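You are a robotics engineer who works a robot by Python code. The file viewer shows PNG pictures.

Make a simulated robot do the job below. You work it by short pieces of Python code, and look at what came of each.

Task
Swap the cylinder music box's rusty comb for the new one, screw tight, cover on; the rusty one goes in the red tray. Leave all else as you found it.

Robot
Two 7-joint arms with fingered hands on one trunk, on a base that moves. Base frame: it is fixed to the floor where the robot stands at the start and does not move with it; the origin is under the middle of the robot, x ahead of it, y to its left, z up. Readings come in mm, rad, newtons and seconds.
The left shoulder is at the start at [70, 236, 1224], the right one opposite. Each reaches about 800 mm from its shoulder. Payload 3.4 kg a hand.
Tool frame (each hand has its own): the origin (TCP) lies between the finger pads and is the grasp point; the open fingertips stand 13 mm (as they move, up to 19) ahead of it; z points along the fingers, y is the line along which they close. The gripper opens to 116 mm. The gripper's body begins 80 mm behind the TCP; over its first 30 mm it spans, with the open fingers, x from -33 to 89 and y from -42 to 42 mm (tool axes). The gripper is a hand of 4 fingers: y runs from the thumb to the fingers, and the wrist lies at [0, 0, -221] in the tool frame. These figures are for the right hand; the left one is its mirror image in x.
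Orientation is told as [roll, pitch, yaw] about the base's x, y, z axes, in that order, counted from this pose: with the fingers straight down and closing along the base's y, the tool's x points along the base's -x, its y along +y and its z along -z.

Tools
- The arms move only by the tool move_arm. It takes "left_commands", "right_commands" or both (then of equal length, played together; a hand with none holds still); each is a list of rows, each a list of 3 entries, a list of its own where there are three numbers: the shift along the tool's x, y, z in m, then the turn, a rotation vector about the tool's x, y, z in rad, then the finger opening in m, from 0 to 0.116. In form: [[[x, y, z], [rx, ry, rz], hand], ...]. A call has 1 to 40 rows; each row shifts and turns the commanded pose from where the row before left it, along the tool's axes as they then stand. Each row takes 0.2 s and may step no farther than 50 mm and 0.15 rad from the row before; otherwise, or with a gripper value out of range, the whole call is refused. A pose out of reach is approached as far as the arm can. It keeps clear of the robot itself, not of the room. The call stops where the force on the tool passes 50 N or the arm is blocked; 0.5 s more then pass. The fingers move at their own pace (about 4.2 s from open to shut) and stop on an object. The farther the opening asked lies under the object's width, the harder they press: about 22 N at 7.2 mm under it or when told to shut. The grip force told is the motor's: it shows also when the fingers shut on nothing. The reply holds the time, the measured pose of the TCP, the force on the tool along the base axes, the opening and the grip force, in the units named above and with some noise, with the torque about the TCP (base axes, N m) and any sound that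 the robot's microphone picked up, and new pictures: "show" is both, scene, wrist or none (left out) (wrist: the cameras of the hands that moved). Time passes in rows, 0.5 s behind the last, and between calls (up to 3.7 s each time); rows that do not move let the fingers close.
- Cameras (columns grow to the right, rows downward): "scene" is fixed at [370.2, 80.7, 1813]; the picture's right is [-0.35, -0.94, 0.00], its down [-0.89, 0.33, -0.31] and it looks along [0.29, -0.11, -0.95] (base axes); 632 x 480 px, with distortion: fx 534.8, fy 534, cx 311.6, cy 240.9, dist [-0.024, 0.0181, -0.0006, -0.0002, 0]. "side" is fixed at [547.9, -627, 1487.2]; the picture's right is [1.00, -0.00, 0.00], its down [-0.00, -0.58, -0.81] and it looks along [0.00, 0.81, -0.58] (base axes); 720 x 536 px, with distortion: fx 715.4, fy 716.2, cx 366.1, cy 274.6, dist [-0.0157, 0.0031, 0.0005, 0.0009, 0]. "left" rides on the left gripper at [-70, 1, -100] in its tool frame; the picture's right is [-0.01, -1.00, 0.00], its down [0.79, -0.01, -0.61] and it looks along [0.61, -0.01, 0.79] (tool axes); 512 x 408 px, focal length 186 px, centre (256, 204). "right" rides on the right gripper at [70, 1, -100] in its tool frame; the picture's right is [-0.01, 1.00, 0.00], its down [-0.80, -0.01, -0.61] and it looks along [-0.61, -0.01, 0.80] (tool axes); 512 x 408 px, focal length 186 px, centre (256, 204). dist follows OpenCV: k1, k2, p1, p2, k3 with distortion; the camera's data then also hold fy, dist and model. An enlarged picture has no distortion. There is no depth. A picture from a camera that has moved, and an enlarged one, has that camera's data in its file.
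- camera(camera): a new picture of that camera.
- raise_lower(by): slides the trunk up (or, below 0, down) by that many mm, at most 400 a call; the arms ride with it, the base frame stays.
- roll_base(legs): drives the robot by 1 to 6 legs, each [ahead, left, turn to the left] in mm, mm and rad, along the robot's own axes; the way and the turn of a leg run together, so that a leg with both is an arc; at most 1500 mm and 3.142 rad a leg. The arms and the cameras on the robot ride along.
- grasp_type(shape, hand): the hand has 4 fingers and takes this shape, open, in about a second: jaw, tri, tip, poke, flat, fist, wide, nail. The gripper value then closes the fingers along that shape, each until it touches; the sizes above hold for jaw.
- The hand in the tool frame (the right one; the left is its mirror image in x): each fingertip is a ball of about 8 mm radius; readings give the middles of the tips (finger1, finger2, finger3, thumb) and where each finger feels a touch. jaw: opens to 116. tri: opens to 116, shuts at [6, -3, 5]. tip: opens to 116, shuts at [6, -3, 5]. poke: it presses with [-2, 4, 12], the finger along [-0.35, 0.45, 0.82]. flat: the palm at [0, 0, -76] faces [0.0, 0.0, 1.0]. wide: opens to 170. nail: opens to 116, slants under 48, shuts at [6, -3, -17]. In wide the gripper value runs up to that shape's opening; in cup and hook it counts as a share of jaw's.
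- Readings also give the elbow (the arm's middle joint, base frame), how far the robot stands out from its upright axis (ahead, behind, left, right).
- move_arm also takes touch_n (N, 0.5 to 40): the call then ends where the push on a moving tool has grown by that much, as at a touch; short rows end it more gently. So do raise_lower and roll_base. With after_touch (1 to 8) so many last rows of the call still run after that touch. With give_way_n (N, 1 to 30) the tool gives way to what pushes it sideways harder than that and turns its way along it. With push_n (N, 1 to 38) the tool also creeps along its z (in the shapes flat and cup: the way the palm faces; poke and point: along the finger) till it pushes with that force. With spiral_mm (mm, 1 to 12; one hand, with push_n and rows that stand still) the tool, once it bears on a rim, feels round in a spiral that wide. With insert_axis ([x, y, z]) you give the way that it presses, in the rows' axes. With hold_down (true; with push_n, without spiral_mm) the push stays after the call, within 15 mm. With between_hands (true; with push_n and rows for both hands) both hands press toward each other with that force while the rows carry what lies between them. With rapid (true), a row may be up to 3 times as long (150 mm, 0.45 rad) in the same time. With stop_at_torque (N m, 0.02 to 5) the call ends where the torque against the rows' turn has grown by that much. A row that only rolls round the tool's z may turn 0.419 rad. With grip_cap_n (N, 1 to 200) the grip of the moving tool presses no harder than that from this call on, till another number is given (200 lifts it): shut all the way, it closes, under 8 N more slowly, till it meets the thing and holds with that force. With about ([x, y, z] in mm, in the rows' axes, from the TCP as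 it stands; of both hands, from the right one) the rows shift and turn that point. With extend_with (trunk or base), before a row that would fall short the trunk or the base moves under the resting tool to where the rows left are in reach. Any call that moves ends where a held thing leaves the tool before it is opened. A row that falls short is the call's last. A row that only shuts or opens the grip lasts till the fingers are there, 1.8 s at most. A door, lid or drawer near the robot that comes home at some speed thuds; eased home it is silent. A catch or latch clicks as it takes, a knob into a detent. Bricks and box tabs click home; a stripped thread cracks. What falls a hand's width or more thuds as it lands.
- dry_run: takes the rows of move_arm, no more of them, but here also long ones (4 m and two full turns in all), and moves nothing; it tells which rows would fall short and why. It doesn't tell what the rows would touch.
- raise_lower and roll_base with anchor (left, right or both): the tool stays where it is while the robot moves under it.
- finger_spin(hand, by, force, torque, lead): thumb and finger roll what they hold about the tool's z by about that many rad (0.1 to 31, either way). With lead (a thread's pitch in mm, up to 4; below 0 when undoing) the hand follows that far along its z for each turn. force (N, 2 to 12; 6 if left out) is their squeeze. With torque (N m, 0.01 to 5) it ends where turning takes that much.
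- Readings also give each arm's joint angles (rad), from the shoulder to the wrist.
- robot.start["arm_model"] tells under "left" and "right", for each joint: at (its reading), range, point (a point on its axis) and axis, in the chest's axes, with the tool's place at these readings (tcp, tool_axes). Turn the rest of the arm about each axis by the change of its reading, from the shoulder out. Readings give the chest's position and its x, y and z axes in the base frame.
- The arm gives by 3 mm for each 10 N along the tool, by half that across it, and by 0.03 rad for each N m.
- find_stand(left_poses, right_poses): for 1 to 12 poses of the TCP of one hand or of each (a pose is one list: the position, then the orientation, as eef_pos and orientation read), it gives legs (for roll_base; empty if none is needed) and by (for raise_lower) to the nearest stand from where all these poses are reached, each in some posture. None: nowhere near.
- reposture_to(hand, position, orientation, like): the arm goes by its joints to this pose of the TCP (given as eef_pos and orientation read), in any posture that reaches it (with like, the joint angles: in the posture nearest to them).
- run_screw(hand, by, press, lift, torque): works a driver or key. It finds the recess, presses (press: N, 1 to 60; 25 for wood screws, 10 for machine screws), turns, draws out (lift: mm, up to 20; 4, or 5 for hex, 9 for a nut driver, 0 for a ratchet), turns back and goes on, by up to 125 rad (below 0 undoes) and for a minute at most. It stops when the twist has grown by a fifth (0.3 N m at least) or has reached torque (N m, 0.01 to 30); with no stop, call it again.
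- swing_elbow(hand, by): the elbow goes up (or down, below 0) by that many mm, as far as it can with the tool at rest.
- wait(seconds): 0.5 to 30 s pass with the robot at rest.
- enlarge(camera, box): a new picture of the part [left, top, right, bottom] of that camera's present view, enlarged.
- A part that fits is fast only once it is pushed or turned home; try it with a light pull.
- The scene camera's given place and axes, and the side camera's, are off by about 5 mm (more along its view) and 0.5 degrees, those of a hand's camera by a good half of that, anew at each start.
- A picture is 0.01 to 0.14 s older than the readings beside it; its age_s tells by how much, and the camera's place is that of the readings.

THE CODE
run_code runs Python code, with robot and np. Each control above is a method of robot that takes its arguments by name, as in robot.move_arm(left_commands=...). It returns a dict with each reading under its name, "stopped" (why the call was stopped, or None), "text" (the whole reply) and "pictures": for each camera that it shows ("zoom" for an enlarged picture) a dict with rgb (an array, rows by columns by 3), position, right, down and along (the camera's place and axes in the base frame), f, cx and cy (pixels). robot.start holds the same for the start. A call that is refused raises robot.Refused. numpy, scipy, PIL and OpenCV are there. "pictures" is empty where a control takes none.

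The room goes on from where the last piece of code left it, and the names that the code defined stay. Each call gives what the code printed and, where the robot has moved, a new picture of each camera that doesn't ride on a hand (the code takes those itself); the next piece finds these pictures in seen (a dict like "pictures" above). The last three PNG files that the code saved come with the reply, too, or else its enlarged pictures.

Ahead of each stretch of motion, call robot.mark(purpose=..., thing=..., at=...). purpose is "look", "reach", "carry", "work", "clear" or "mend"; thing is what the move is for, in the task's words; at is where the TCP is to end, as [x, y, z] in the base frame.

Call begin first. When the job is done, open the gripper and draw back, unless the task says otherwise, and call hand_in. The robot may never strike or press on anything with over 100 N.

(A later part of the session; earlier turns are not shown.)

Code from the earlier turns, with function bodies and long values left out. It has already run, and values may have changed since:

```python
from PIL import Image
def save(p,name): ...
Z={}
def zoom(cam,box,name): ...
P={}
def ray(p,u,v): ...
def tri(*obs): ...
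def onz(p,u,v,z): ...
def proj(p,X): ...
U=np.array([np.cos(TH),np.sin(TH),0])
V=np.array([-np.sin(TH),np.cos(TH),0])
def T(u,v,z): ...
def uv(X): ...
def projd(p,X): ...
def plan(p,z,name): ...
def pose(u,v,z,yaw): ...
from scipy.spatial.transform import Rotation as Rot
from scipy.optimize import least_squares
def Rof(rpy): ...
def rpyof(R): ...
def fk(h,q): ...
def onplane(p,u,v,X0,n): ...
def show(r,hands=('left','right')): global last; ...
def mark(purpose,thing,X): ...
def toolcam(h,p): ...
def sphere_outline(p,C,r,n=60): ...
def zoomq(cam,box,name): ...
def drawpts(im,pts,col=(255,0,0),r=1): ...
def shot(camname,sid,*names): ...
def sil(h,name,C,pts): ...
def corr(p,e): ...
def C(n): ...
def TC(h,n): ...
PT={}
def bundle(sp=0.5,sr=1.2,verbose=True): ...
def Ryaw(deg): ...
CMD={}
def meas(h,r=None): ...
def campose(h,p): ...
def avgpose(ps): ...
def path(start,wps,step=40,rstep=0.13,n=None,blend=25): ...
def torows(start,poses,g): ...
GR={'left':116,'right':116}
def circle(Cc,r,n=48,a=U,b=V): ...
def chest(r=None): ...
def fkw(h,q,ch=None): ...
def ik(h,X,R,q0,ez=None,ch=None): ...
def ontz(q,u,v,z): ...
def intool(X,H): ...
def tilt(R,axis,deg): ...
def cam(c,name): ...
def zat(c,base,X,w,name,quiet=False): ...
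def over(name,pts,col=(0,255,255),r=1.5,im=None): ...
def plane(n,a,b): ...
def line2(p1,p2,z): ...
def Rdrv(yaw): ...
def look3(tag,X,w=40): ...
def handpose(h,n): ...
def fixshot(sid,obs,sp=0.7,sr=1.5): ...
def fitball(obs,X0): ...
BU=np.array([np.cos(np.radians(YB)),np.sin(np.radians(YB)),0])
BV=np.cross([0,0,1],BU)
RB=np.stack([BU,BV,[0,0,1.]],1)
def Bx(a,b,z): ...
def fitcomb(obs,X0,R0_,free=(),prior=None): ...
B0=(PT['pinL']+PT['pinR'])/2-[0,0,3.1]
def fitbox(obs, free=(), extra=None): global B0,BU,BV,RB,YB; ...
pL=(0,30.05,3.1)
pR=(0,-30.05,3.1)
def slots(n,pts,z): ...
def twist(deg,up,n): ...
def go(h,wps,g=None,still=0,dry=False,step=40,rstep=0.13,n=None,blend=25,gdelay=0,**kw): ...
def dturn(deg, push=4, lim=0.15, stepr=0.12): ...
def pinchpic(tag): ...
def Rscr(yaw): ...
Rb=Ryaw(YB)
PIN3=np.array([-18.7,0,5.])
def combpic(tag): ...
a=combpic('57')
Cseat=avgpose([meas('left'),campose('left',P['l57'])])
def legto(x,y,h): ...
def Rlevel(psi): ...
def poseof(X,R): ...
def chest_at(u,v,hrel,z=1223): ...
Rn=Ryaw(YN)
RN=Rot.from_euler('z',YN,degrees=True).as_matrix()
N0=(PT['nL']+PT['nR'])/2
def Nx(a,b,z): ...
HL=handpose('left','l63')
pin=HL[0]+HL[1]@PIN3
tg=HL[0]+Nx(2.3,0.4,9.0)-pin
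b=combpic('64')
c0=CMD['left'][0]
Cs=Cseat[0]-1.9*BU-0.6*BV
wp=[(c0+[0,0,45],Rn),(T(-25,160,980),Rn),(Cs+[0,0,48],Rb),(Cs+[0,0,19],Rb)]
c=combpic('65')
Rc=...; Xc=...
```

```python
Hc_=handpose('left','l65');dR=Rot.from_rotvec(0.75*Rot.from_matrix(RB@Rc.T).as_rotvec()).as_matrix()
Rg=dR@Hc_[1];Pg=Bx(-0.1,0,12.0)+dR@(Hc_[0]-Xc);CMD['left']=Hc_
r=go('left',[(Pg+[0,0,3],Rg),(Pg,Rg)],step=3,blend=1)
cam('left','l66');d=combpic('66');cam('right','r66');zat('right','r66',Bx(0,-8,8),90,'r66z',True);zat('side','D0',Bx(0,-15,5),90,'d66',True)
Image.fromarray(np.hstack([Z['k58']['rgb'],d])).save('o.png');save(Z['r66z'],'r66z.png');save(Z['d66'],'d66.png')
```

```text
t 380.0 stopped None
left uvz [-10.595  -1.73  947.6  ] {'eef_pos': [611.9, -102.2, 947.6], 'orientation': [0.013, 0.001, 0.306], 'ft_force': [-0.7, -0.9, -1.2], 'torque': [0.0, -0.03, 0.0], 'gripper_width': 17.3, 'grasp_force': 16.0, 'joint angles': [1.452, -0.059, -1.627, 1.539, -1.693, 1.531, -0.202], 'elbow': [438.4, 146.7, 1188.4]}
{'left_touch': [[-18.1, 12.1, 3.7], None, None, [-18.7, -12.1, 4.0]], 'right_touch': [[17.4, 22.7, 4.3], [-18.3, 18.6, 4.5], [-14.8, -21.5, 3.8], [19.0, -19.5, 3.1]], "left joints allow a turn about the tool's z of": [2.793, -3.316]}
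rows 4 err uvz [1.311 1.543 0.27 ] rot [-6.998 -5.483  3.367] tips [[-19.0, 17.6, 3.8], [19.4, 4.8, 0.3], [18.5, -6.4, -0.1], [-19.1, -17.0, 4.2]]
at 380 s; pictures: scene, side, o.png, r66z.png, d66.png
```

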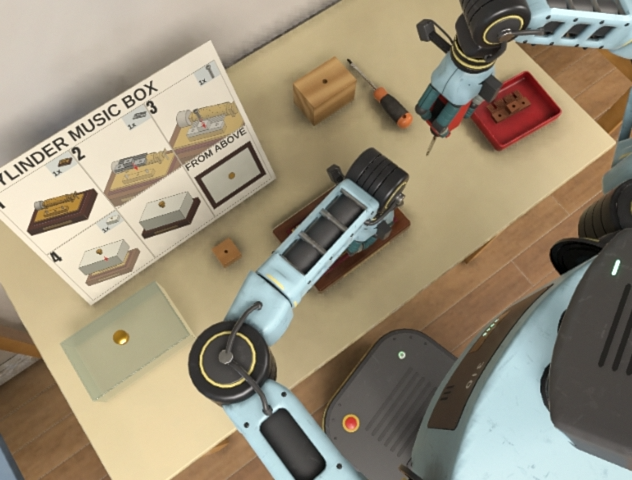

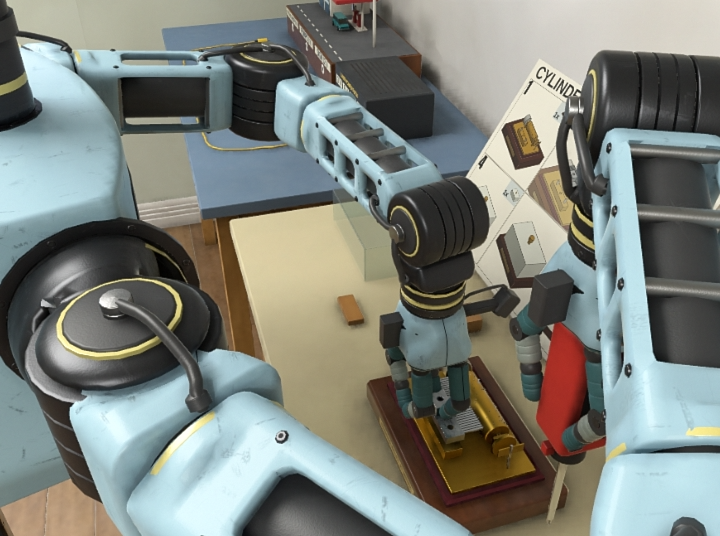

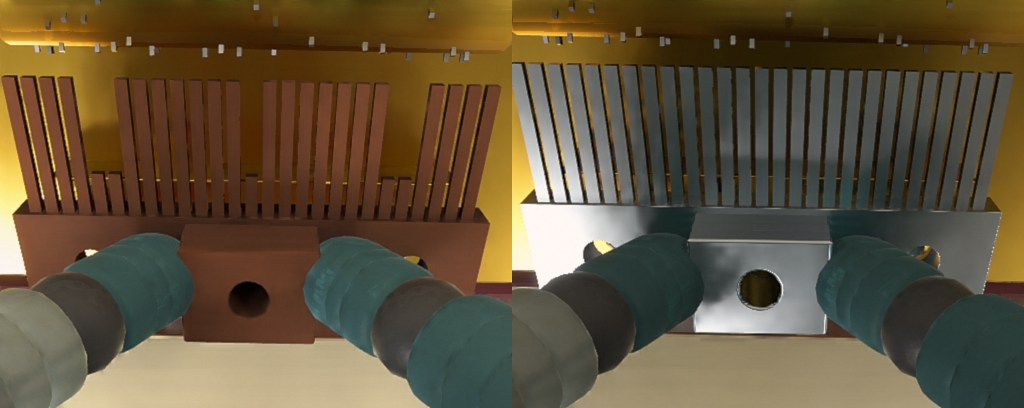

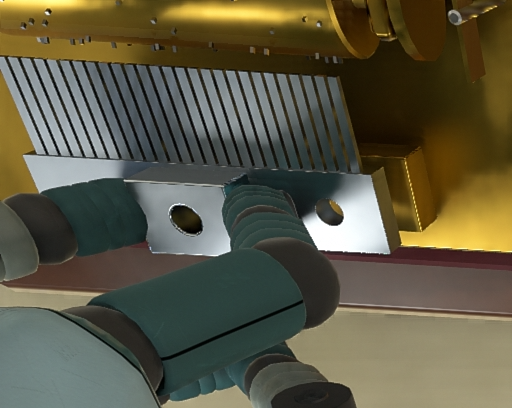

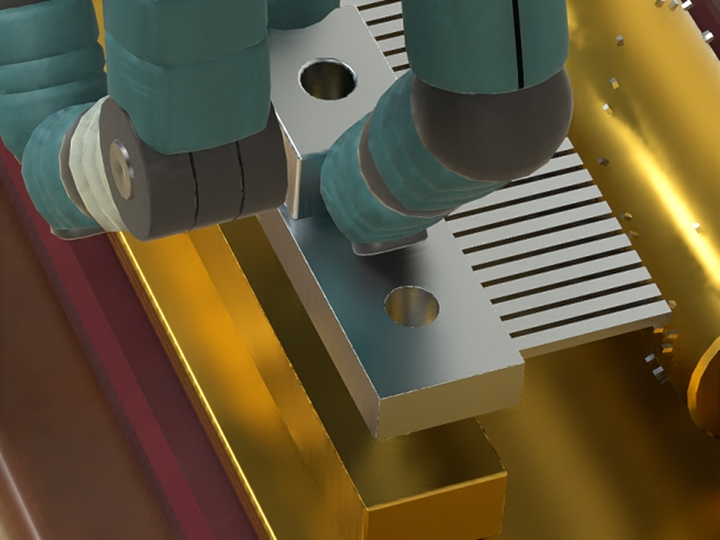

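```python
print(fixshot('r66',[('r66z',Bx(10,-43,-8),404,158),('r66z',Bx(-10,-43,-8),420,231)]))
Xc,Rc=fitcomb([('d66',(0,-30,0),412,306.5),('d66',(0,0,12),328,79),('d66',(-10,-43,0),378,398),('d66',(10,-43,0),524,362),('d66',(-10,-43,-8),377,441),('d66',(10,-43,-8),522,404),
 ('r66z',(0,-30,0),330,212),('r66z',(0,0,12),185,219),('r66z',(10,43,0),23,154),('r66z',(-10,-43,0),390,253),('r66z',(10,-43,0),371,177),
 ('k66',(0,0,12),247.5,290),('k66',(10,43,0),9,202),('k66',(10,-43,0),490,213)],B0,RB,free=['l66'])
for b_ in(30,0,-30):print(RB.T@(Xc+Rc@np.array([0,b_,-8.])-B0))
e=RB.T@(Xc-B0)
if np.hypot(*e[:2])<1.3:
    c0=CMD['left'][0]-0.7*(e[0]*BU+e[1]*BV)
    r=go('left',[(c0-[0,0,1.5],Rg),(c0-[0,0,e[2]+2.5],Rg)],step=1.6,blend=0,touch_n=4)
    cam('left','l67');d=combpic('67');Image.fromarray(np.hstack([a,d])).save('o.png');zat('side','D0',Bx(0,-15,5),90,'d67')
```

```text
(array([ 0.427,  0.057,  0.072, -0.13 ,  0.684,  0.107]), array([-0.468, -1.062,  0.733,  1.14 ]))
fit d [ 0.572  0.394 12.385] deg [-0.274 -0.162  0.035] rms 0.8950660027154629
[ 0.577 30.355  4.241]
[0.595 0.356 4.385]
[  0.613 -29.644   4.529]
t 382.6 stopped stopped in row 11 (left hand): the force on the tool changed by as much as was asked; the commanded pose now lies on the row's line, as far along as the tool got
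left uvz [-12.478  -2.123 937.3  ] {'eef_pos': [610.2, -103.1, 937.3], 'orientation': [0.01, -0.001, 0.307], 'ft_force': [0.9, -0.7, -0.9], 'torque': [-0.02, -0.02, 0.02], 'gripper_width': 16.5, 'grasp_force': 13.9, 'joint angles': [1.435, -0.059, -1.646, 1.538, -1.71, 1.508, -0.202], 'elbow': [435.2, 146.2, 1184.2]}
{'left_touch': [[-19.4, 12.3, 4.9], None, None, [-19.4, -11.0, 4.8]], 'right_touch': [[18.2, 22.6, 4.3], [-18.3, 19.3, 3.5], [-15.6, -21.6, 3.7], [19.3, -19.6, 2.4]], "left joints allow a turn about the tool's z of": [2.793, -3.491], 'stopped in row 11 (left hand)': "the force on the tool changed by as much as was asked; the commanded pose now lies on the row's line, as far along as the tool got"}
rows 11 err uvz [-0.178  1.434  4.855] rot [-9.257 -8.294  4.363] tips [[-19.6, 18.1, 3.3], [19.9, 5.8, 0.7], [19.0, -5.4, 0.5], [-19.1, -17.0, 4.2]]
at 383 s; pictures: scene, side, l67.png, o.png, d67.png
```

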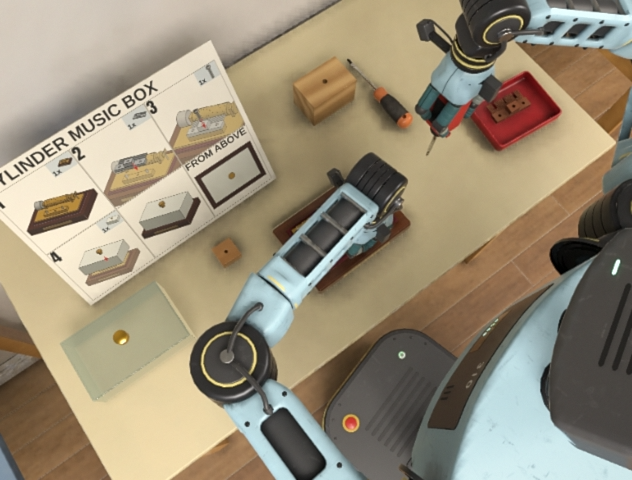

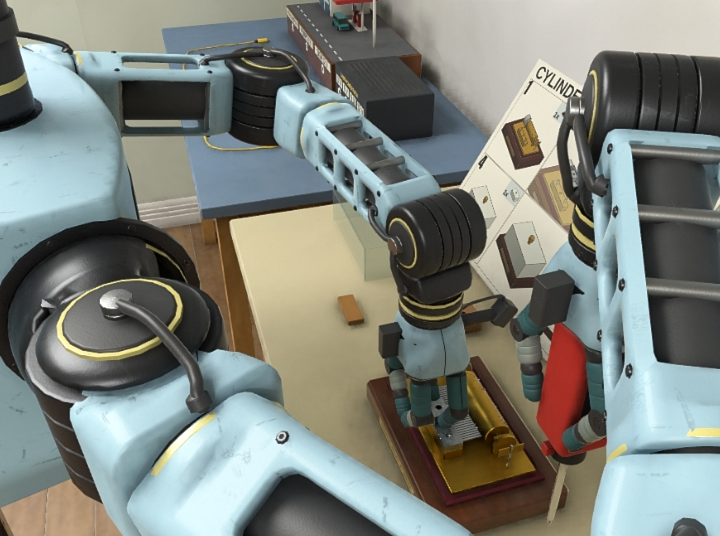

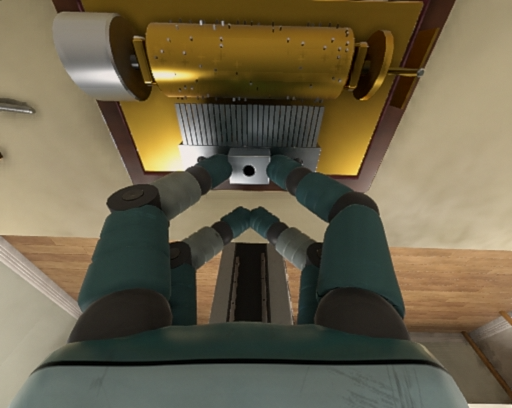

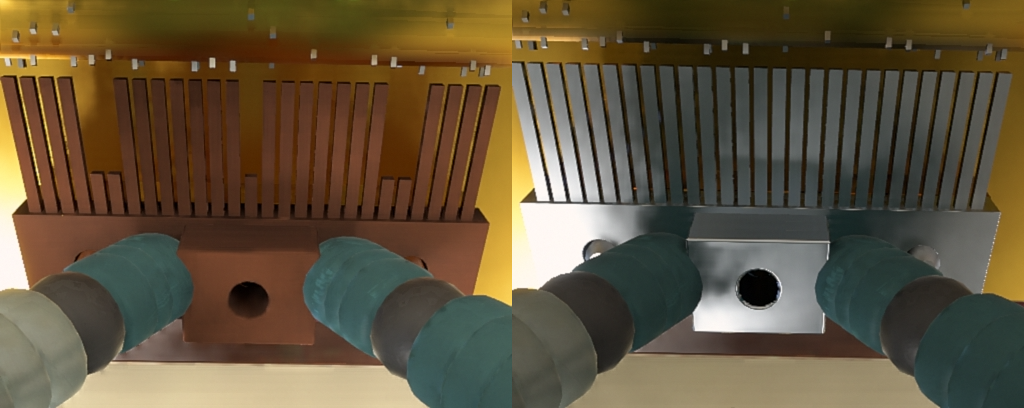

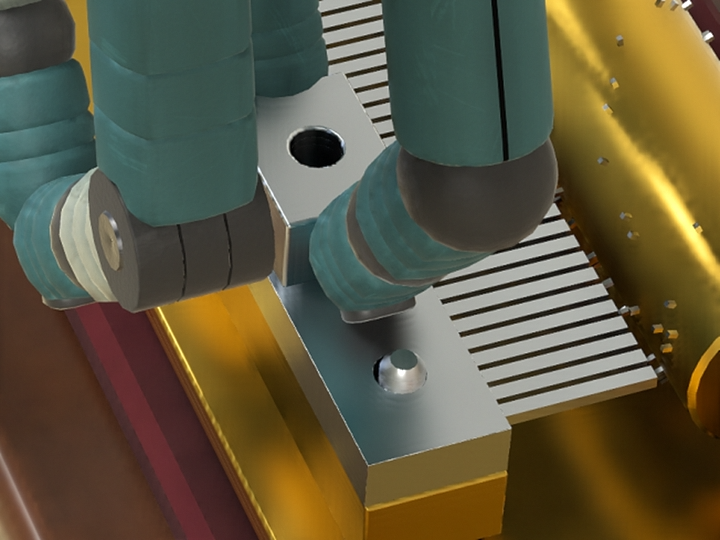

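```python
c0,Rg=CMD['left']
r=go('left',[(c0-[0,0,2.4]+0.4*BU,Rg)],step=1.2,still=2)
zat('side','D0',Bx(0,-15,5),90,'d68')
mark('clear','new comb',c0+[0,0,45])
r=go('left',[],g=29,still=3)
r=go('left',[(c0+[0,0,25],Rg),(T(-5,45,985),Ryaw(30))],step=22,blend=5)
zat('side','D0',Bx(0,0,3),100,'d69')
# the fallen screw
Sh,e1=tri((C('l55z'),123,109),(C('s61n'),350,160));St,e2=tri((C('l55z'),399,316),(C('s61n'),474,100),(C('d55'),395,403));print(uv(Sh),e1,uv(St),e2,np.linalg.norm(Sh-St))
save(Z['l63s'],'l63s.png')
```

```text
t 384.0 stopped None
left uvz [-12.465  -2.439 937.   ] {'eef_pos': [610.3, -103.4, 937.0], 'orientation': [0.011, 0.001, 0.307], 'ft_force': [-1.1, 0.9, 7.8], 'torque': [-0.09, -0.2, -0.01], 'gripper_width': 16.7, 'grasp_force': 14.8, 'joint angles': [1.433, -0.066, -1.648, 1.525, -1.709, 1.51, -0.208], 'elbow': [434.7, 142.5, 1182.7]}
{'left_mean force': [-1.2, -0.32, 7.32], 'left_touch': [[-19.2, 12.8, 4.9], None, None, [-18.6, -12.7, 7.1]], 'right_mean force': [-0.05, 0.01, -3.39], 'right_touch': [[17.9, 21.4, 3.8], [-17.8, 19.7, 3.9], [-14.3, -22.3, 3.5], [18.9, -19.9, 3.1]], "left joints allow a turn about the tool's z of": [2.793, -3.491]}
rows 6 err uvz [-0.387 -0.325  2.1  ] rot [ 0.349  2.209 -0.   ] tips [[-19.6, 18.1, 3.3], [19.9, 5.8, 0.7], [19.0, -5.4, 0.5], [-18.7, -16.2, 3.9]]
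t 386.1 stopped None
left uvz [-11.887  -1.877 937.5  ] {'eef_pos': [610.7, -102.7, 937.5], 'orientation': [0.011, 0.001, 0.309], 'ft_force': [-0.2, 1.9, 1.9], 'torque': [-0.01, -0.07, 0.05], 'gripper_width': 30.2, 'grasp_force': 0.0, 'joint angles': [1.435, -0.065, -1.646, 1.529, -1.709, 1.51, -0.204], 'elbow': [434.3, 144.3, 1183.5]}
{'left_mean force': [-0.17, 0.76, 1.81], 'left_touch': [None, None, None, [-18.3, -27.8, 12.7]], 'right_mean force': [0.06, 0.14, -3.1], 'right_touch': [[18.0, 21.7, 4.3], [-18.6, 19.3, 3.8], [-13.9, -22.2, 4.2], [19.3, -19.7, 3.8]], "left joints allow a turn about the tool's z of": [2.793, -3.491]}
rows 3 err uvz [0.191 0.237 2.6  ] rot [0.347 2.209 2.   ] tips [[-19.8, 22.0, 5.0], [19.0, 21.9, 5.5], [18.9, -21.9, 5.6], [-19.1, -23.4, 4.3]]
t 387.7 stopped None
left uvz [ -4.932  45.658 983.8  ] {'eef_pos': [604.2, -55.1, 983.8], 'orientation': [0.007, 0.0, 0.522], 'ft_force': [0.3, 0.1, 0.3], 'torque': [0.01, -0.01, -0.02], 'gripper_width': 28.2, 'grasp_force': 0.1, 'joint angles': [1.504, 0.099, -1.562, 1.658, -1.639, 1.585, -0.037], 'elbow': [416.8, 184.4, 1207.0]}
{'right_touch': [[17.9, 22.4, 4.8], [-17.9, 20.3, 3.7], [-14.7, -22.7, 4.2], [18.5, -20.0, 3.8]], "left joints allow a turn about the tool's z of": [2.967, -2.967]}
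rows 6 err uvz [ 0.068  0.658 -1.2  ] rot [ 6.065  3.495 -1.599] tips [[-19.8, 22.0, 5.0], [19.0, 21.9, 5.5], [18.9, -21.9, 5.6], [-18.7, -22.6, 5.0]]
[ 19.348 212.661 868.977] [0.2, 0.2] [ 16.107 181.746 862.037] [0.6, 0.6, 0.3] 31.849693207714445
at 388 s; pictures: scene, side, d68.png, d69.png, l63s.png
```

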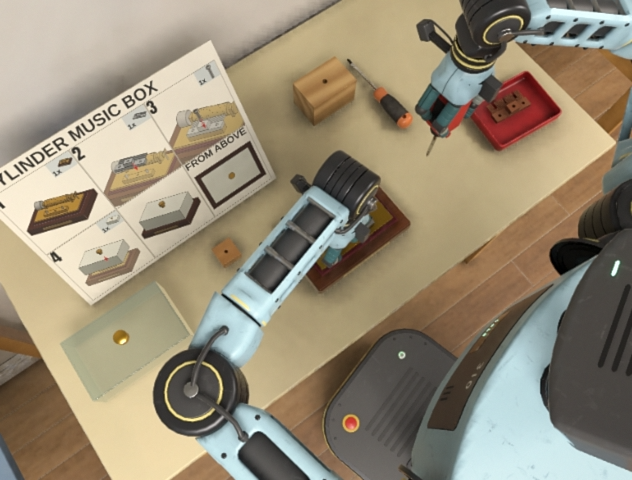

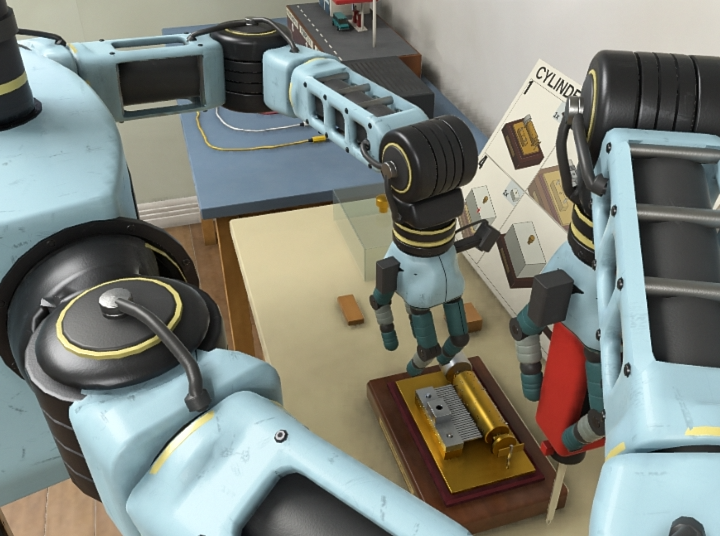

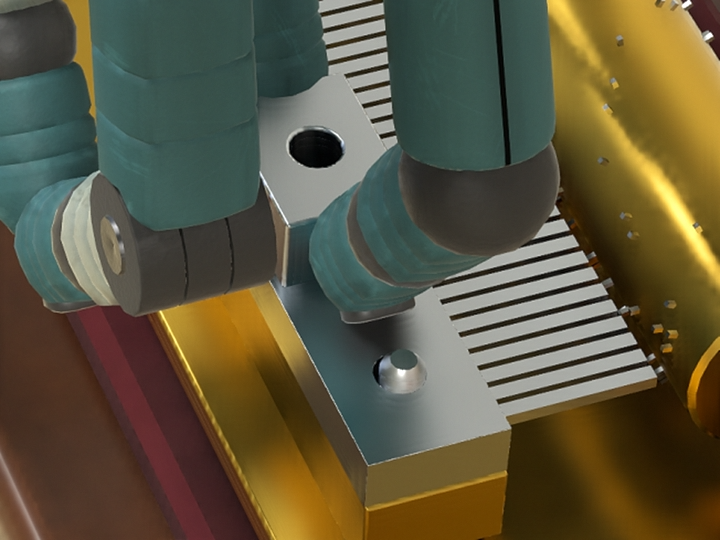

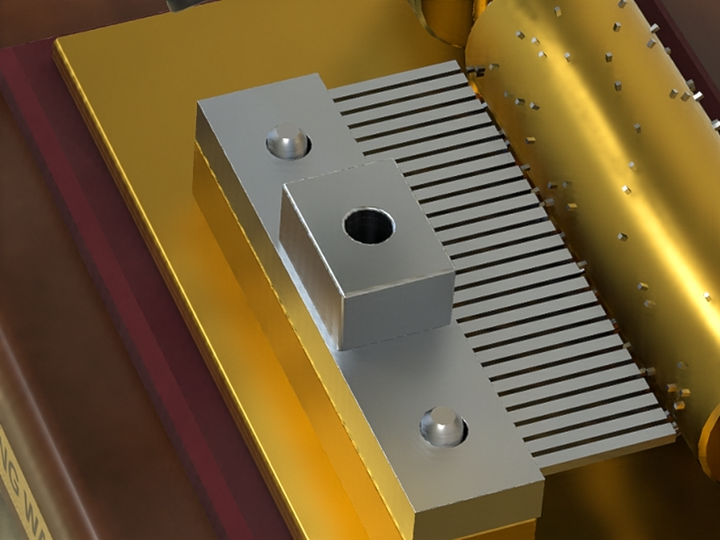

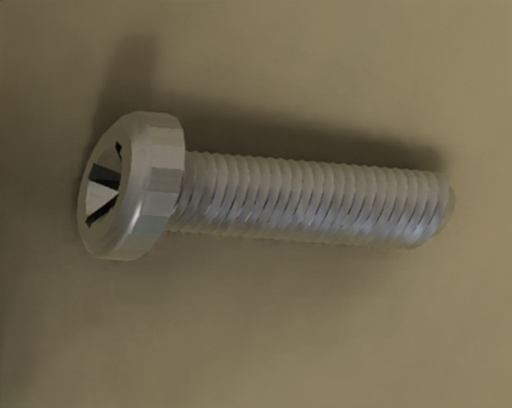

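```python
fixshot('l54',[('l54z',PT['nC'],266,203.5),('l54z',PT['nL'],151,109.5),('l54z',PT['nR'],418,278)])
def fitscrew(obs,x0):
    def f(x):
        d=x[3:6]/np.linalg.norm(x[3:6]);return np.r_[np.concatenate([projd(C(n),x[:3]+(x[6] if s is None else s)*d)-[u,v] for n,s,u,v in obs]),10*(np.linalg.norm(x[3:6])-1)]
    s=least_squares(f,x0);print(np.round(s.fun,1));return s.x[:3],s.x[3:6]/np.linalg.norm(s.x[3:6]),s.x[6]
Sh,Sd,SL=fitscrew([('l63s',0,103,187),('l55z',0,117,103),('l55z',4,154,125),('d55',4,338,188),('s61n',0,347,161),('d55',None,395,403),('l55z',None,399,316),('s61n',None,474,100)],np.r_[Sh,-V,30])
print(uv(Sh),Sd@U,Sd@V,Sd[2],SL,uv(Sh+SL*Sd))
zat('side','D0',T(-5,240,865),90,'d70');cam('left','l70');zat('left','l70',T(-5,240,865),110,'l70z')
```

```text
[ 0.7  1.2  0.2 -4.9  1.   2.5 -1.6 -0.2  1.7  1.4  0.7  0.5 -0.   1.2 -3.7 -0.5  0. ]
[ 19.935 213.231 865.652] -0.10802410729669898 -0.9871052884965829 -0.11812680332942703 31.767974309433868 [ 16.504 181.872 861.9  ]
at 388 s; pictures: d70.png, l70.png, l70z.png
```

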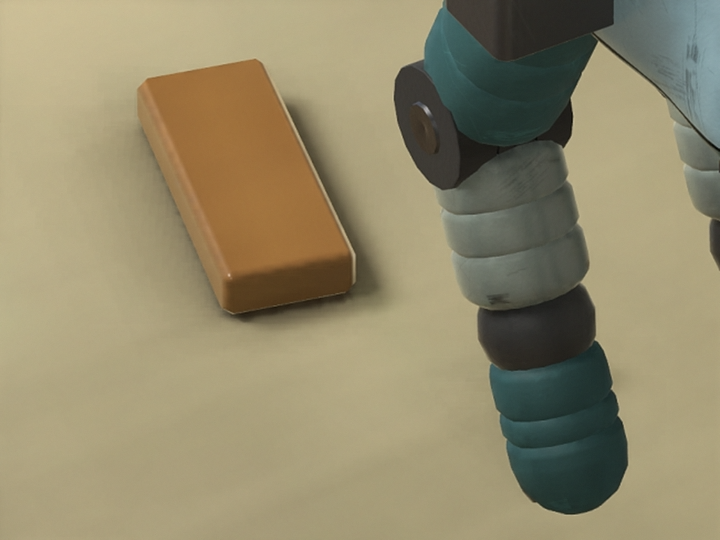

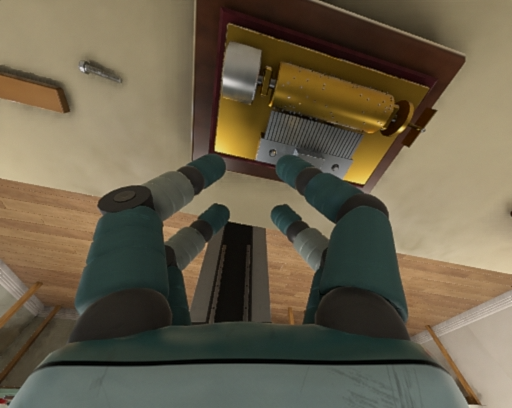

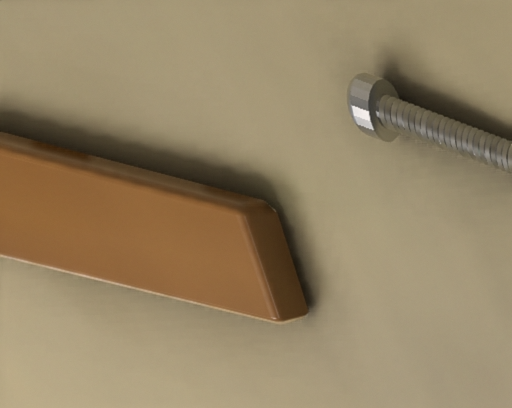

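```python
print([uv(onz(C('d70'),a_,b_,869.7)) for a_,b_ in [(352,253),(228,277),(260,60)]])
YS=np.degrees(np.arctan2(Sd[1],Sd[0]))+180;print(YS)
Rk2=Ryaw(YS)@Rot.from_rotvec([0,-np.radians(5),0]).as_matrix();print('tool x',Rk2[:,0],Sd)
NP=np.array([19,0,-11.]);Gs=Sh+12.5*Sd
mark('mend','comb screw',Gs-Rk2@NP)
r=robot.grasp_type(shape='nail',hand='left');show(r,['left']);GR['left']=116
CMD['left']=avgpose([meas('left'),campose('left',P['l70'])])
wp=[(T(12,170,975),Ryaw(75)),(Gs+[0,0,75]-Rk2@NP,Rk2),(Gs+[0,0,42]-Rk2@NP,Rk2)]
if go('left',wp+[(Gs-Rk2@NP,Rk2)],dry=True,blend=10): r=go('left',wp,g=17,blend=10,n=19)
cam('left','l71');zat('side','D0',Gs+[0,0,30],130,'d71')
```

```text
[array([ -5.805, 239.432, 869.7  ]), array([-27.858, 239.162, 869.7  ]), array([ -6.213, 296.652, 869.7  ])]
99.85467479844276
tool x [ 0.17  -0.981 -0.087] [ 0.17  -0.978 -0.118]
t 388.6 stopped None
left uvz [ -5.055  45.59  983.6  ] {'eef_pos': [604.1, -55.2, 983.6], 'orientation': [0.009, 0.0, 0.522], 'ft_force': [-1.2, 0.2, 0.6], 'torque': [-0.01, -0.01, -0.01], 'gripper_width': 115.0, 'grasp_force': 0.0, 'joint angles': [1.504, 0.098, -1.562, 1.658, -1.639, 1.585, -0.037], 'elbow': [416.8, 184.4, 1207.0]}
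{'right_touch': [[17.3, 22.2, 3.7], [-17.8, 20.0, 3.6], [-15.1, -22.0, 4.3], [19.7, -19.8, 4.2]]}
13 every row is in reach
left fingertips at the last pose, as now bent (base frame): [[513.0, 128.0, 851.0], [520.0, 91.0, 848.0], [646.0, 113.0, 848.0], [640.0, 150.0, 851.0]]
t 392.9 stopped None
left uvz [ 19.773 221.4   895.8  ] {'eef_pos': [579.2, 120.6, 895.8], 'orientation': [0.002, -0.088, 1.742], 'ft_force': [0.7, -0.7, 0.7], 'torque': [0.03, 0.02, -0.04], 'gripper_width': 16.8, 'grasp_force': 0.1, 'joint angles': [1.363, 0.536, -1.653, 1.744, -1.838, 1.485, 0.866], 'elbow': [332.1, 269.1, 1167.1]}
{'right_touch': [[18.0, 21.4, 3.9], [-18.0, 20.0, 4.0], [-14.8, -22.3, 3.8], [19.5, -20.8, 3.8]], "left joints allow a turn about the tool's z of": [3.84, -2.443]}
rows 19 err uvz [-0.975  0.74  -1.074] rot [ 0.383  2.088 -0.618] tips [[-19.2, 17.0, -17.3], [18.8, 16.0, -17.5], [18.9, -16.3, -18.0], [-19.2, -15.9, -17.4]]
at 393 s; pictures: scene, side, l71.png, d71.png
```

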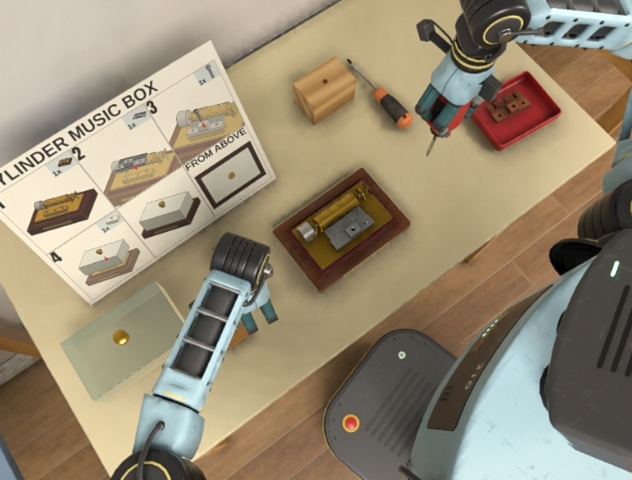

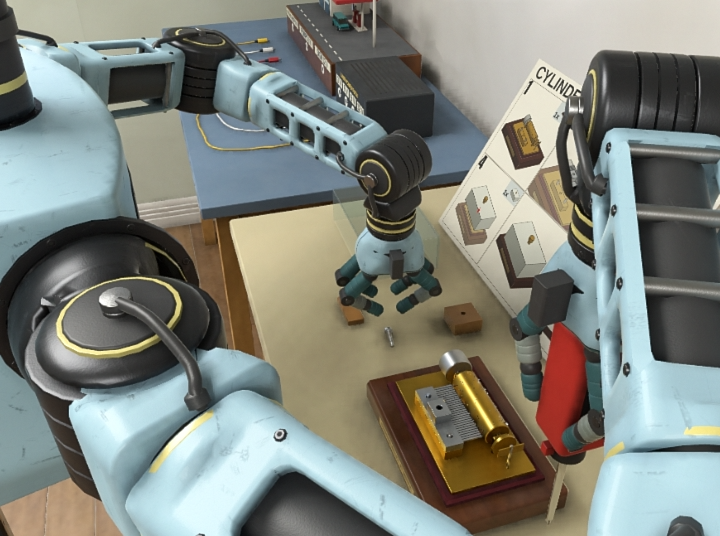

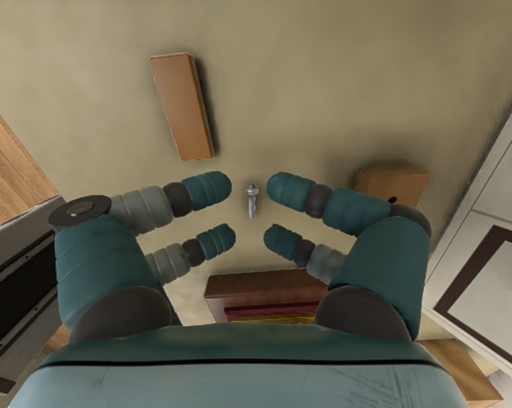

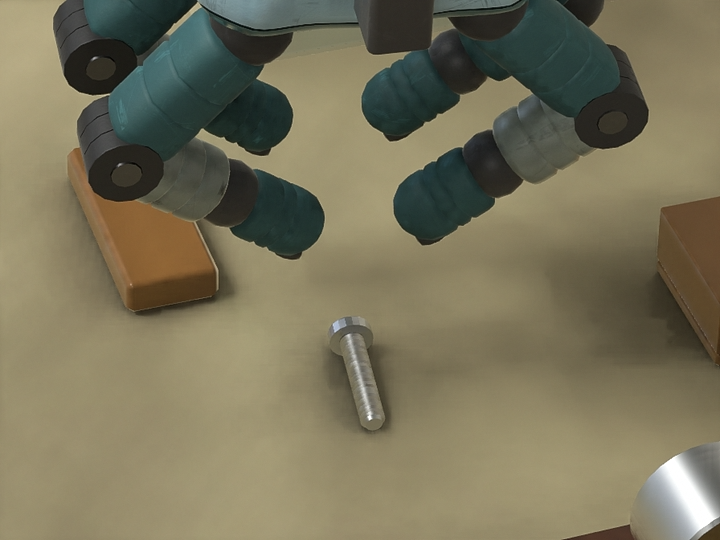

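```python
HL=avgpose([meas('left'),campose('left',P['l71'])])
zat('side','D0',HL[0]+HL[1]@np.array([19,0,-14.]),55,'d71n')
cam('right','r71');zat('right','r71',HL[0]+HL[1]@np.array([19,0,-14.]),45,'r71n',True);zat('left','l71',Gs,70,'l71z',True)
save(Z['d71n'],'d71n.png');save(Z['r71n'],'r71n.png');save(Z['l71z'],'l71z.png')
```

```text
Traceback (most recent call last):
  File "code105", line 4, in <module>
    cam('right','r71');zat('right','r71',HL[0]+HL[1]@np.array([19,0,-14.]),45,'r71n',True);zat('left','l71',Gs,70,'l71z',True)
                       ~~~^^^^^^^^^^^^^^^^^^^^^^^^^^^^^^^^^^^^^^^^^^^^^^^^^^^^^^^^^^^^^^^^
  File "code35", line 8, in zat
    z=(zoomq if quiet else zoom)(c,b,name);shot(c,SHOT[base][1],name);return z
  File "code14", line 14, in zoomq
    p=robot.enlarge(camera=cam,box=[int(round(b)) for b in box])['pictures']['zoom'];Z[name]=p;return p
      ~~~~~~~~~~~~~^^^^^^^^^^^^^^^^^^^^^^^^^^^^^^^^^^^^^^^^^^^^^
Refused: -25 is not a number from 0 to 512
at 393 s; pictures: d71n.png, r71.png
```

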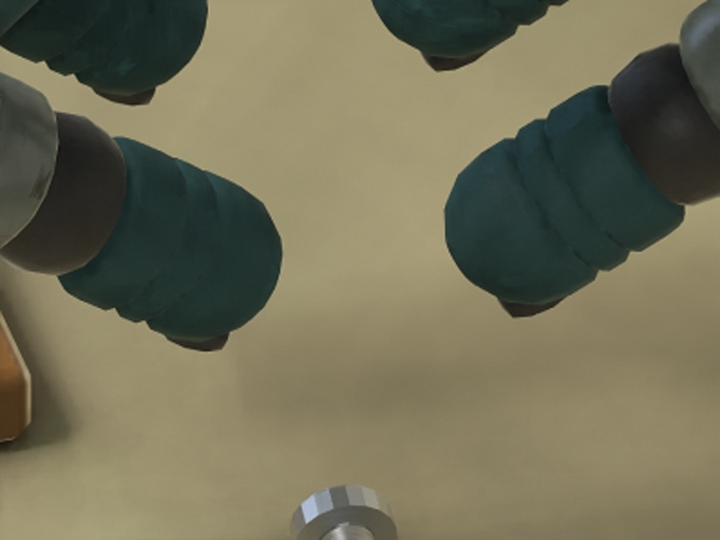

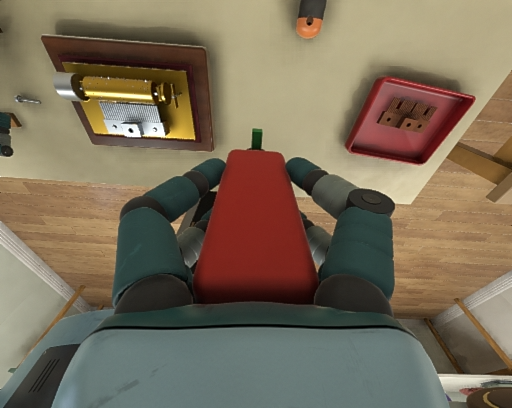

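```python
zat('left','l71',Gs,70,'l71z',True)
def screwpts(Sh,Sd):
    a=np.cross(Sd,[0.3,0.1,1]);a/=np.linalg.norm(a);b=np.cross(Sd,a)
    return np.vstack([circle(Sh+4.4*Sd,6,24,a,b),circle(Sh,4.8,24,a,b),circle(Sh+30.5*Sd,3,16,a,b)])
Image.fromarray(over('l71z',screwpts(Sh,Sd),r=1)).save('o.png')
CMD['left']=HL;NT=np.array([19,0,-8.2]);Gt=np.array([Gs[0],Gs[1],859.6])
r=go('left',[(Gt+[0,0,16]-Rk2@NT,Rk2),(Gt+[0,0,6]-Rk2@NT,Rk2)],g=14,step=14,blend=3)
cam('left','l72');zat('left','l72',Gs,110,'l72z',True);zat('side','D0',Gs+[0,0,5]+10*V,75,'d72',True);save(Z['l72z'],'l72z.png');save(Z['d72'],'d72.png')
```

```text
t 394.1 stopped None
left uvz [ 22.258 220.995 859.1  ] {'eef_pos': [581.7, 120.9, 859.1], 'orientation': [0.001, -0.082, 1.743], 'ft_force': [-1.0, 0.2, -0.3], 'torque': [0.01, 0.0, 0.0], 'gripper_width': 13.3, 'grasp_force': 0.1, 'joint angles': [1.302, 0.51, -1.688, 1.682, -1.894, 1.415, 0.853], 'elbow': [332.4, 262.5, 1154.3]}
{'right_touch': [[18.1, 21.6, 3.7], [-16.8, 20.3, 3.9], [-14.8, -22.5, 4.3], [19.0, -20.2, 3.9]], "left joints allow a turn about the tool's z of": [3.84, -2.618]}
rows 4 err uvz [1.536 0.577 0.013] rot [-5.359  0.08   0.292] tips [[-19.1, 15.3, -16.2], [18.9, 14.5, -16.5], [18.6, -15.2, -17.2], [-19.5, -14.9, -17.2]]
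at 394 s; pictures: scene, side, l72.png, l72z.png, d72.png
```

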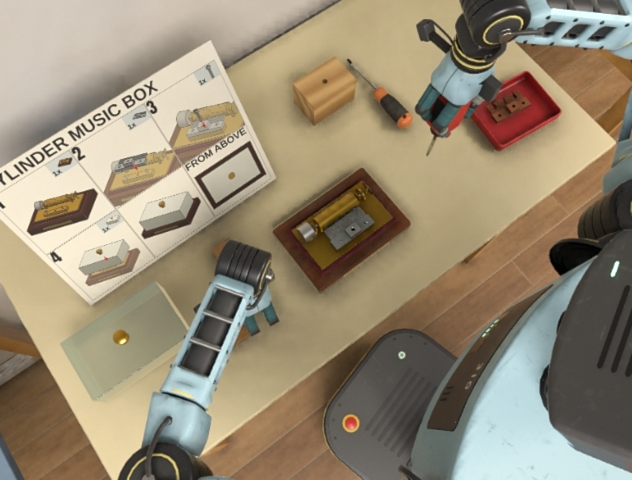

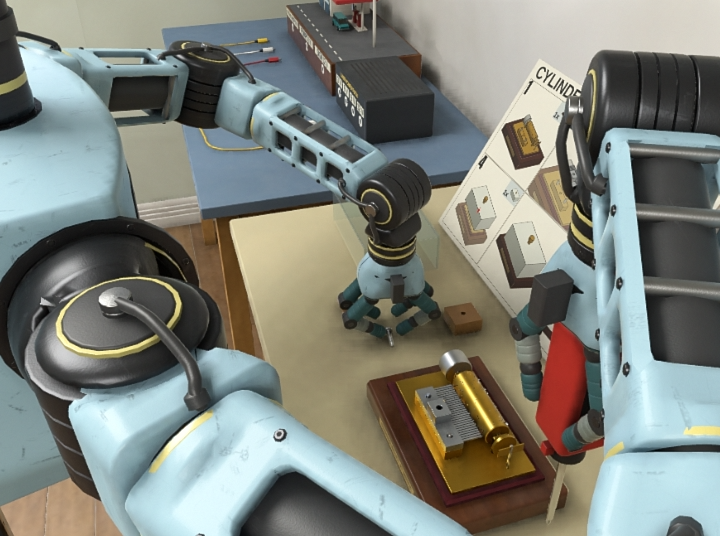

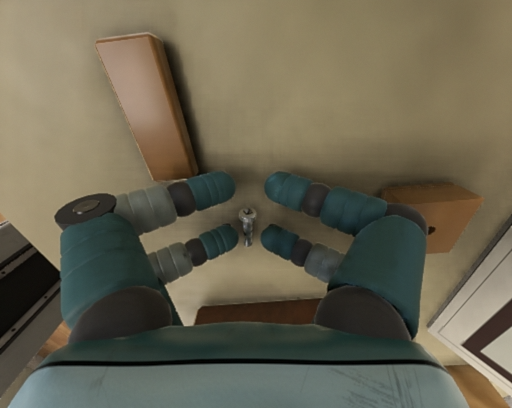

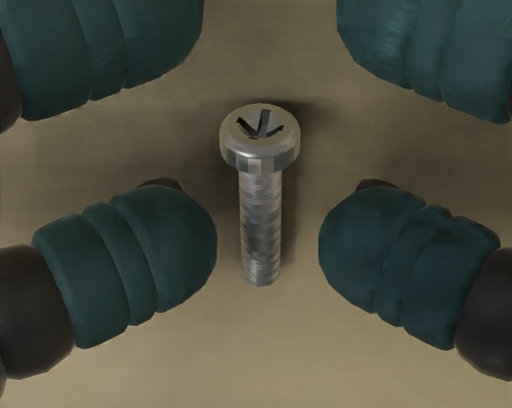

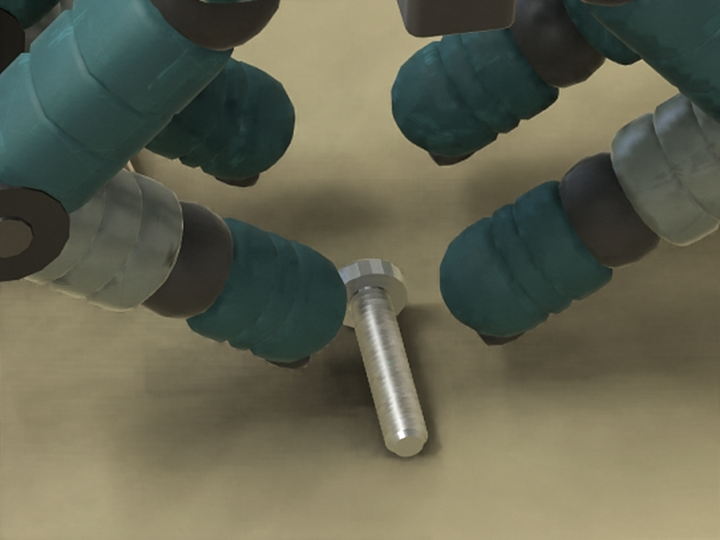

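```python
print(fixshot('l72',[('l72z',Sh,260.5,125),('l72z',Sh+30.5*Sd,261,273)]))
HL=handpose('left','l72');print('screw in tool',intool(Sh,HL),intool(Gs,HL),intool(Sh+30.5*Sd,HL))
g=intool(Gs,HL);nt=HL[0]+HL[1]@NT;dd=Gt-nt;print(dd)
CMD['left']=(HL[0],Rk2)
r=go('left',[(HL[0]+[dd[0],dd[1],-2],Rk2),(HL[0]+dd-[0,0,2],Rk2)],step=1.5,blend=0,touch_n=3)
r=go('left',[],g=0,still=6,push_n=3,grip_cap_n=200)
cam('left','l73');zat('left','l73',Gs,110,'l73z');zat('side','D0',Gs+[0,0,5]+10*V,75,'d73')
```

```text
(array([-0.564,  1.748,  0.355, -0.588, -0.022, -0.346]), array([-0.976,  1.218,  0.959, -0.871]))
screw in tool [ 5.082  1.454 -7.543] [17.573  1.45  -7.087] [35.561  1.445 -6.43 ]
[-1.688  1.243 -5.567]
t 396.3 stopped None
left uvz [ 20.078 222.457 853.   ] {'eef_pos': [579.2, 121.7, 853.0], 'orientation': [-0.002, -0.079, 1.742], 'ft_force': [-0.3, -0.7, 1.3], 'torque': [-0.03, 0.03, -0.01], 'gripper_width': 13.6, 'grasp_force': 0.0, 'joint angles': [1.292, 0.515, -1.693, 1.686, -1.906, 1.403, 0.853], 'elbow': [332.1, 266.6, 1153.1]}
{'left_touch': [[-17.7, 26.6, -15.6], [22.8, 12.1, -9.3], [22.8, -12.5, -8.8], None], 'right_touch': [[18.1, 21.5, 3.6], [-18.4, 20.6, 4.2], [-15.5, -22.0, 4.3], [19.0, -19.7, 3.7]], "left joints allow a turn about the tool's z of": [3.84, -2.618]}
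rows 8 err uvz [-0.639  2.074  2.018] rot [-7.805 -3.375 -0.959] tips [[-19.1, 15.3, -16.2], [19.1, 13.6, -18.5], [18.4, -14.7, -18.1], [-19.5, -14.9, -17.2]]
t 398.0 stopped None
left uvz [ 20.42  221.838 852.2  ] {'eef_pos': [579.7, 121.2, 852.2], 'orientation': [-0.001, -0.082, 1.742], 'ft_force': [-0.6, 1.2, 0.9], 'torque': [-0.03, -0.03, 0.0], 'gripper_width': 0.1, 'grasp_force': 3.0, 'joint angles': [1.292, 0.515, -1.695, 1.682, -1.906, 1.401, 0.853], 'elbow': [330.9, 265.7, 1148.8]}
{'left_mean force': [-0.38, 0.2, 1.84], 'left_touch': [None, [19.0, 1.3, -14.3], [19.0, -2.5, -14.9], None], 'right_mean force': [-0.14, 0.04, -3.06], 'right_touch': [[17.0, 21.1, 3.9], [-17.9, 18.4, 4.1], [-14.8, -21.7, 3.9], [18.7, -20.3, 2.7]], "left joints allow a turn about the tool's z of": [3.84, -2.269]}
rows 6 err uvz [-0.298  1.455  1.218] rot [-5.019 -1.881 -0.877] tips [[-18.7, 7.4, -18.7], [19.3, 8.0, -18.6], [19.2, -8.7, -18.3], [-18.7, -6.6, -18.2]]
at 398 s; pictures: scene, side, l73.png, l73z.png, d73.png
```

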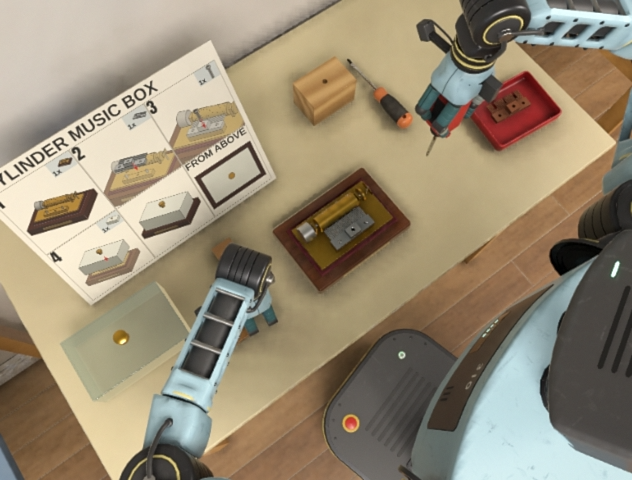

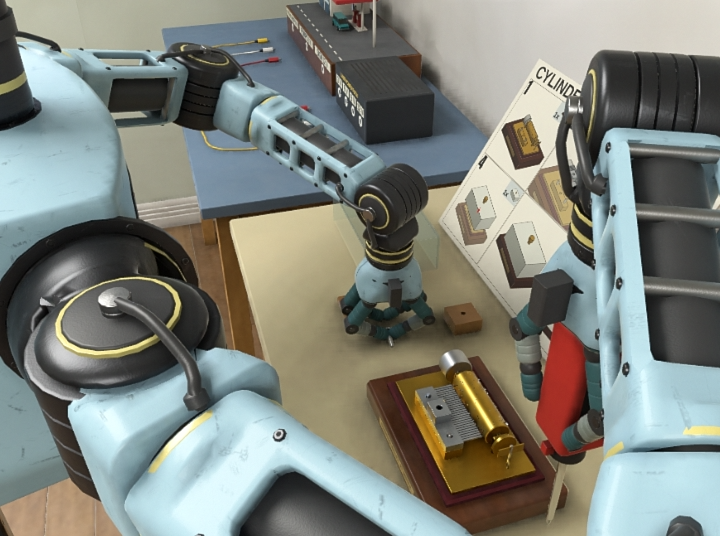

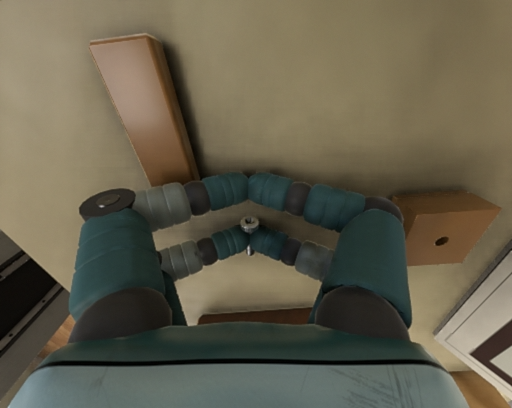

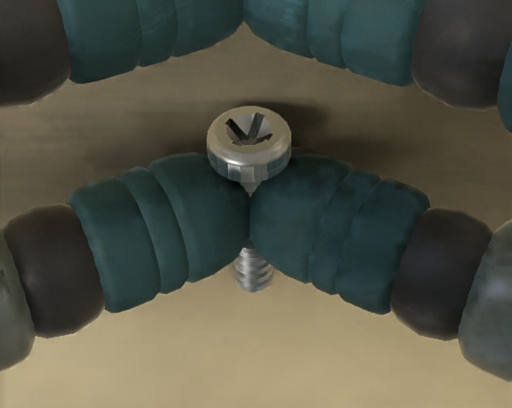

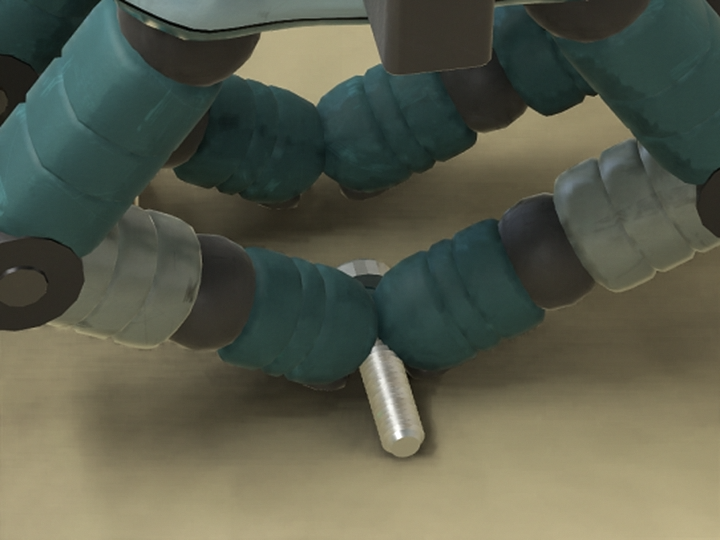

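```python
H=meas('left'); print(uv(H[0]))
Xs=H[0]+H[1]@np.array([19,0,-12.])
print(uv(Xs))
p=cam('left','l74')
z=zat('left','l74',Xs,86,'l74z')
z=zat('side','D0',Xs,120,'d74')
```

```text
[ 20.42  221.838 852.2  ]
[ 18.225 202.04  862.603]
at 398 s; pictures: l74.png, l74z.png, d74.png
```

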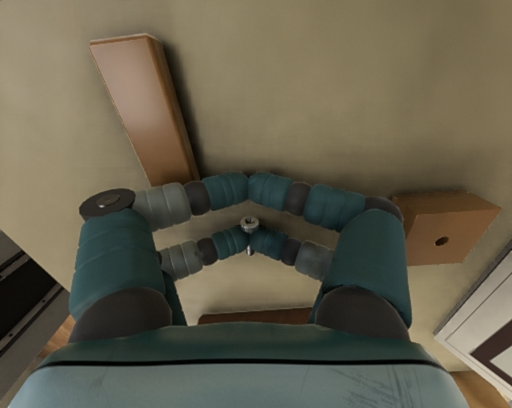

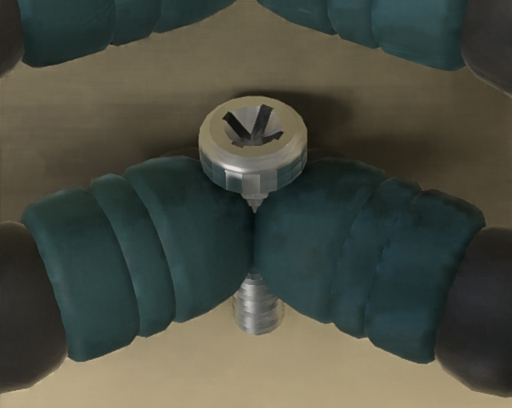

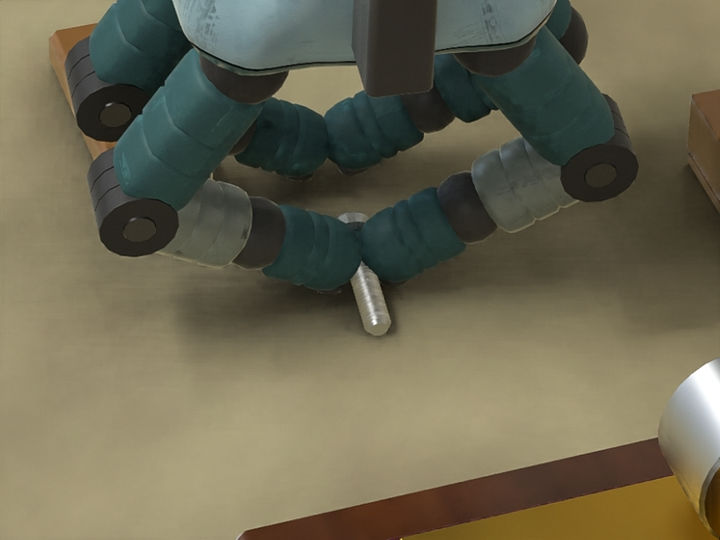

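```python
CMD['left']=meas('left')
H=CMD['left']
mark('carry','screw',H[0]+[0,0,8])
r=go('left',[(H[0]+np.array([0,0,8.]),H[1])],g=0,n=2,still=2)
p=cam('left','l75')
H=meas('left');Xs=H[0]+H[1]@np.array([19,0,-12.])
z=zat('left','l75',Xs,86,'l75z')
z=zat('side','D0',Xs,120,'d75')
```

```text
t 398.9 stopped None
left uvz [ 18.319 222.132 857.7  ] {'eef_pos': [577.6, 120.9, 857.7], 'orientation': [-0.001, -0.082, 1.742], 'ft_force': [-0.2, -0.6, 0.4], 'torque': [0.03, 0.01, 0.02], 'gripper_width': 0.1, 'grasp_force': 2.8, 'joint angles': [1.3, 0.52, -1.688, 1.698, -1.899, 1.415, 0.859], 'elbow': [331.2, 266.7, 1152.6]}
{'left_mean force': [-0.67, 0.15, 0.14], 'right_mean force': [0.12, -0.6, -3.23], 'right_touch': [[18.1, 22.4, 4.0], [-18.5, 18.9, 3.9], [-14.8, -21.6, 3.8], [19.0, -19.4, 3.2]], "left joints allow a turn about the tool's z of": [3.84, -2.618]}
rows 4 err uvz [-2.101  0.294 -2.5  ] rot [ 0. -0. -0.] tips [[-18.7, 7.4, -18.7], [19.2, 7.2, -18.0], [18.8, -7.1, -17.6], [-18.7, -6.6, -18.2]]
at 399 s; pictures: scene, side, l75.png, l75z.png, d75.png
```

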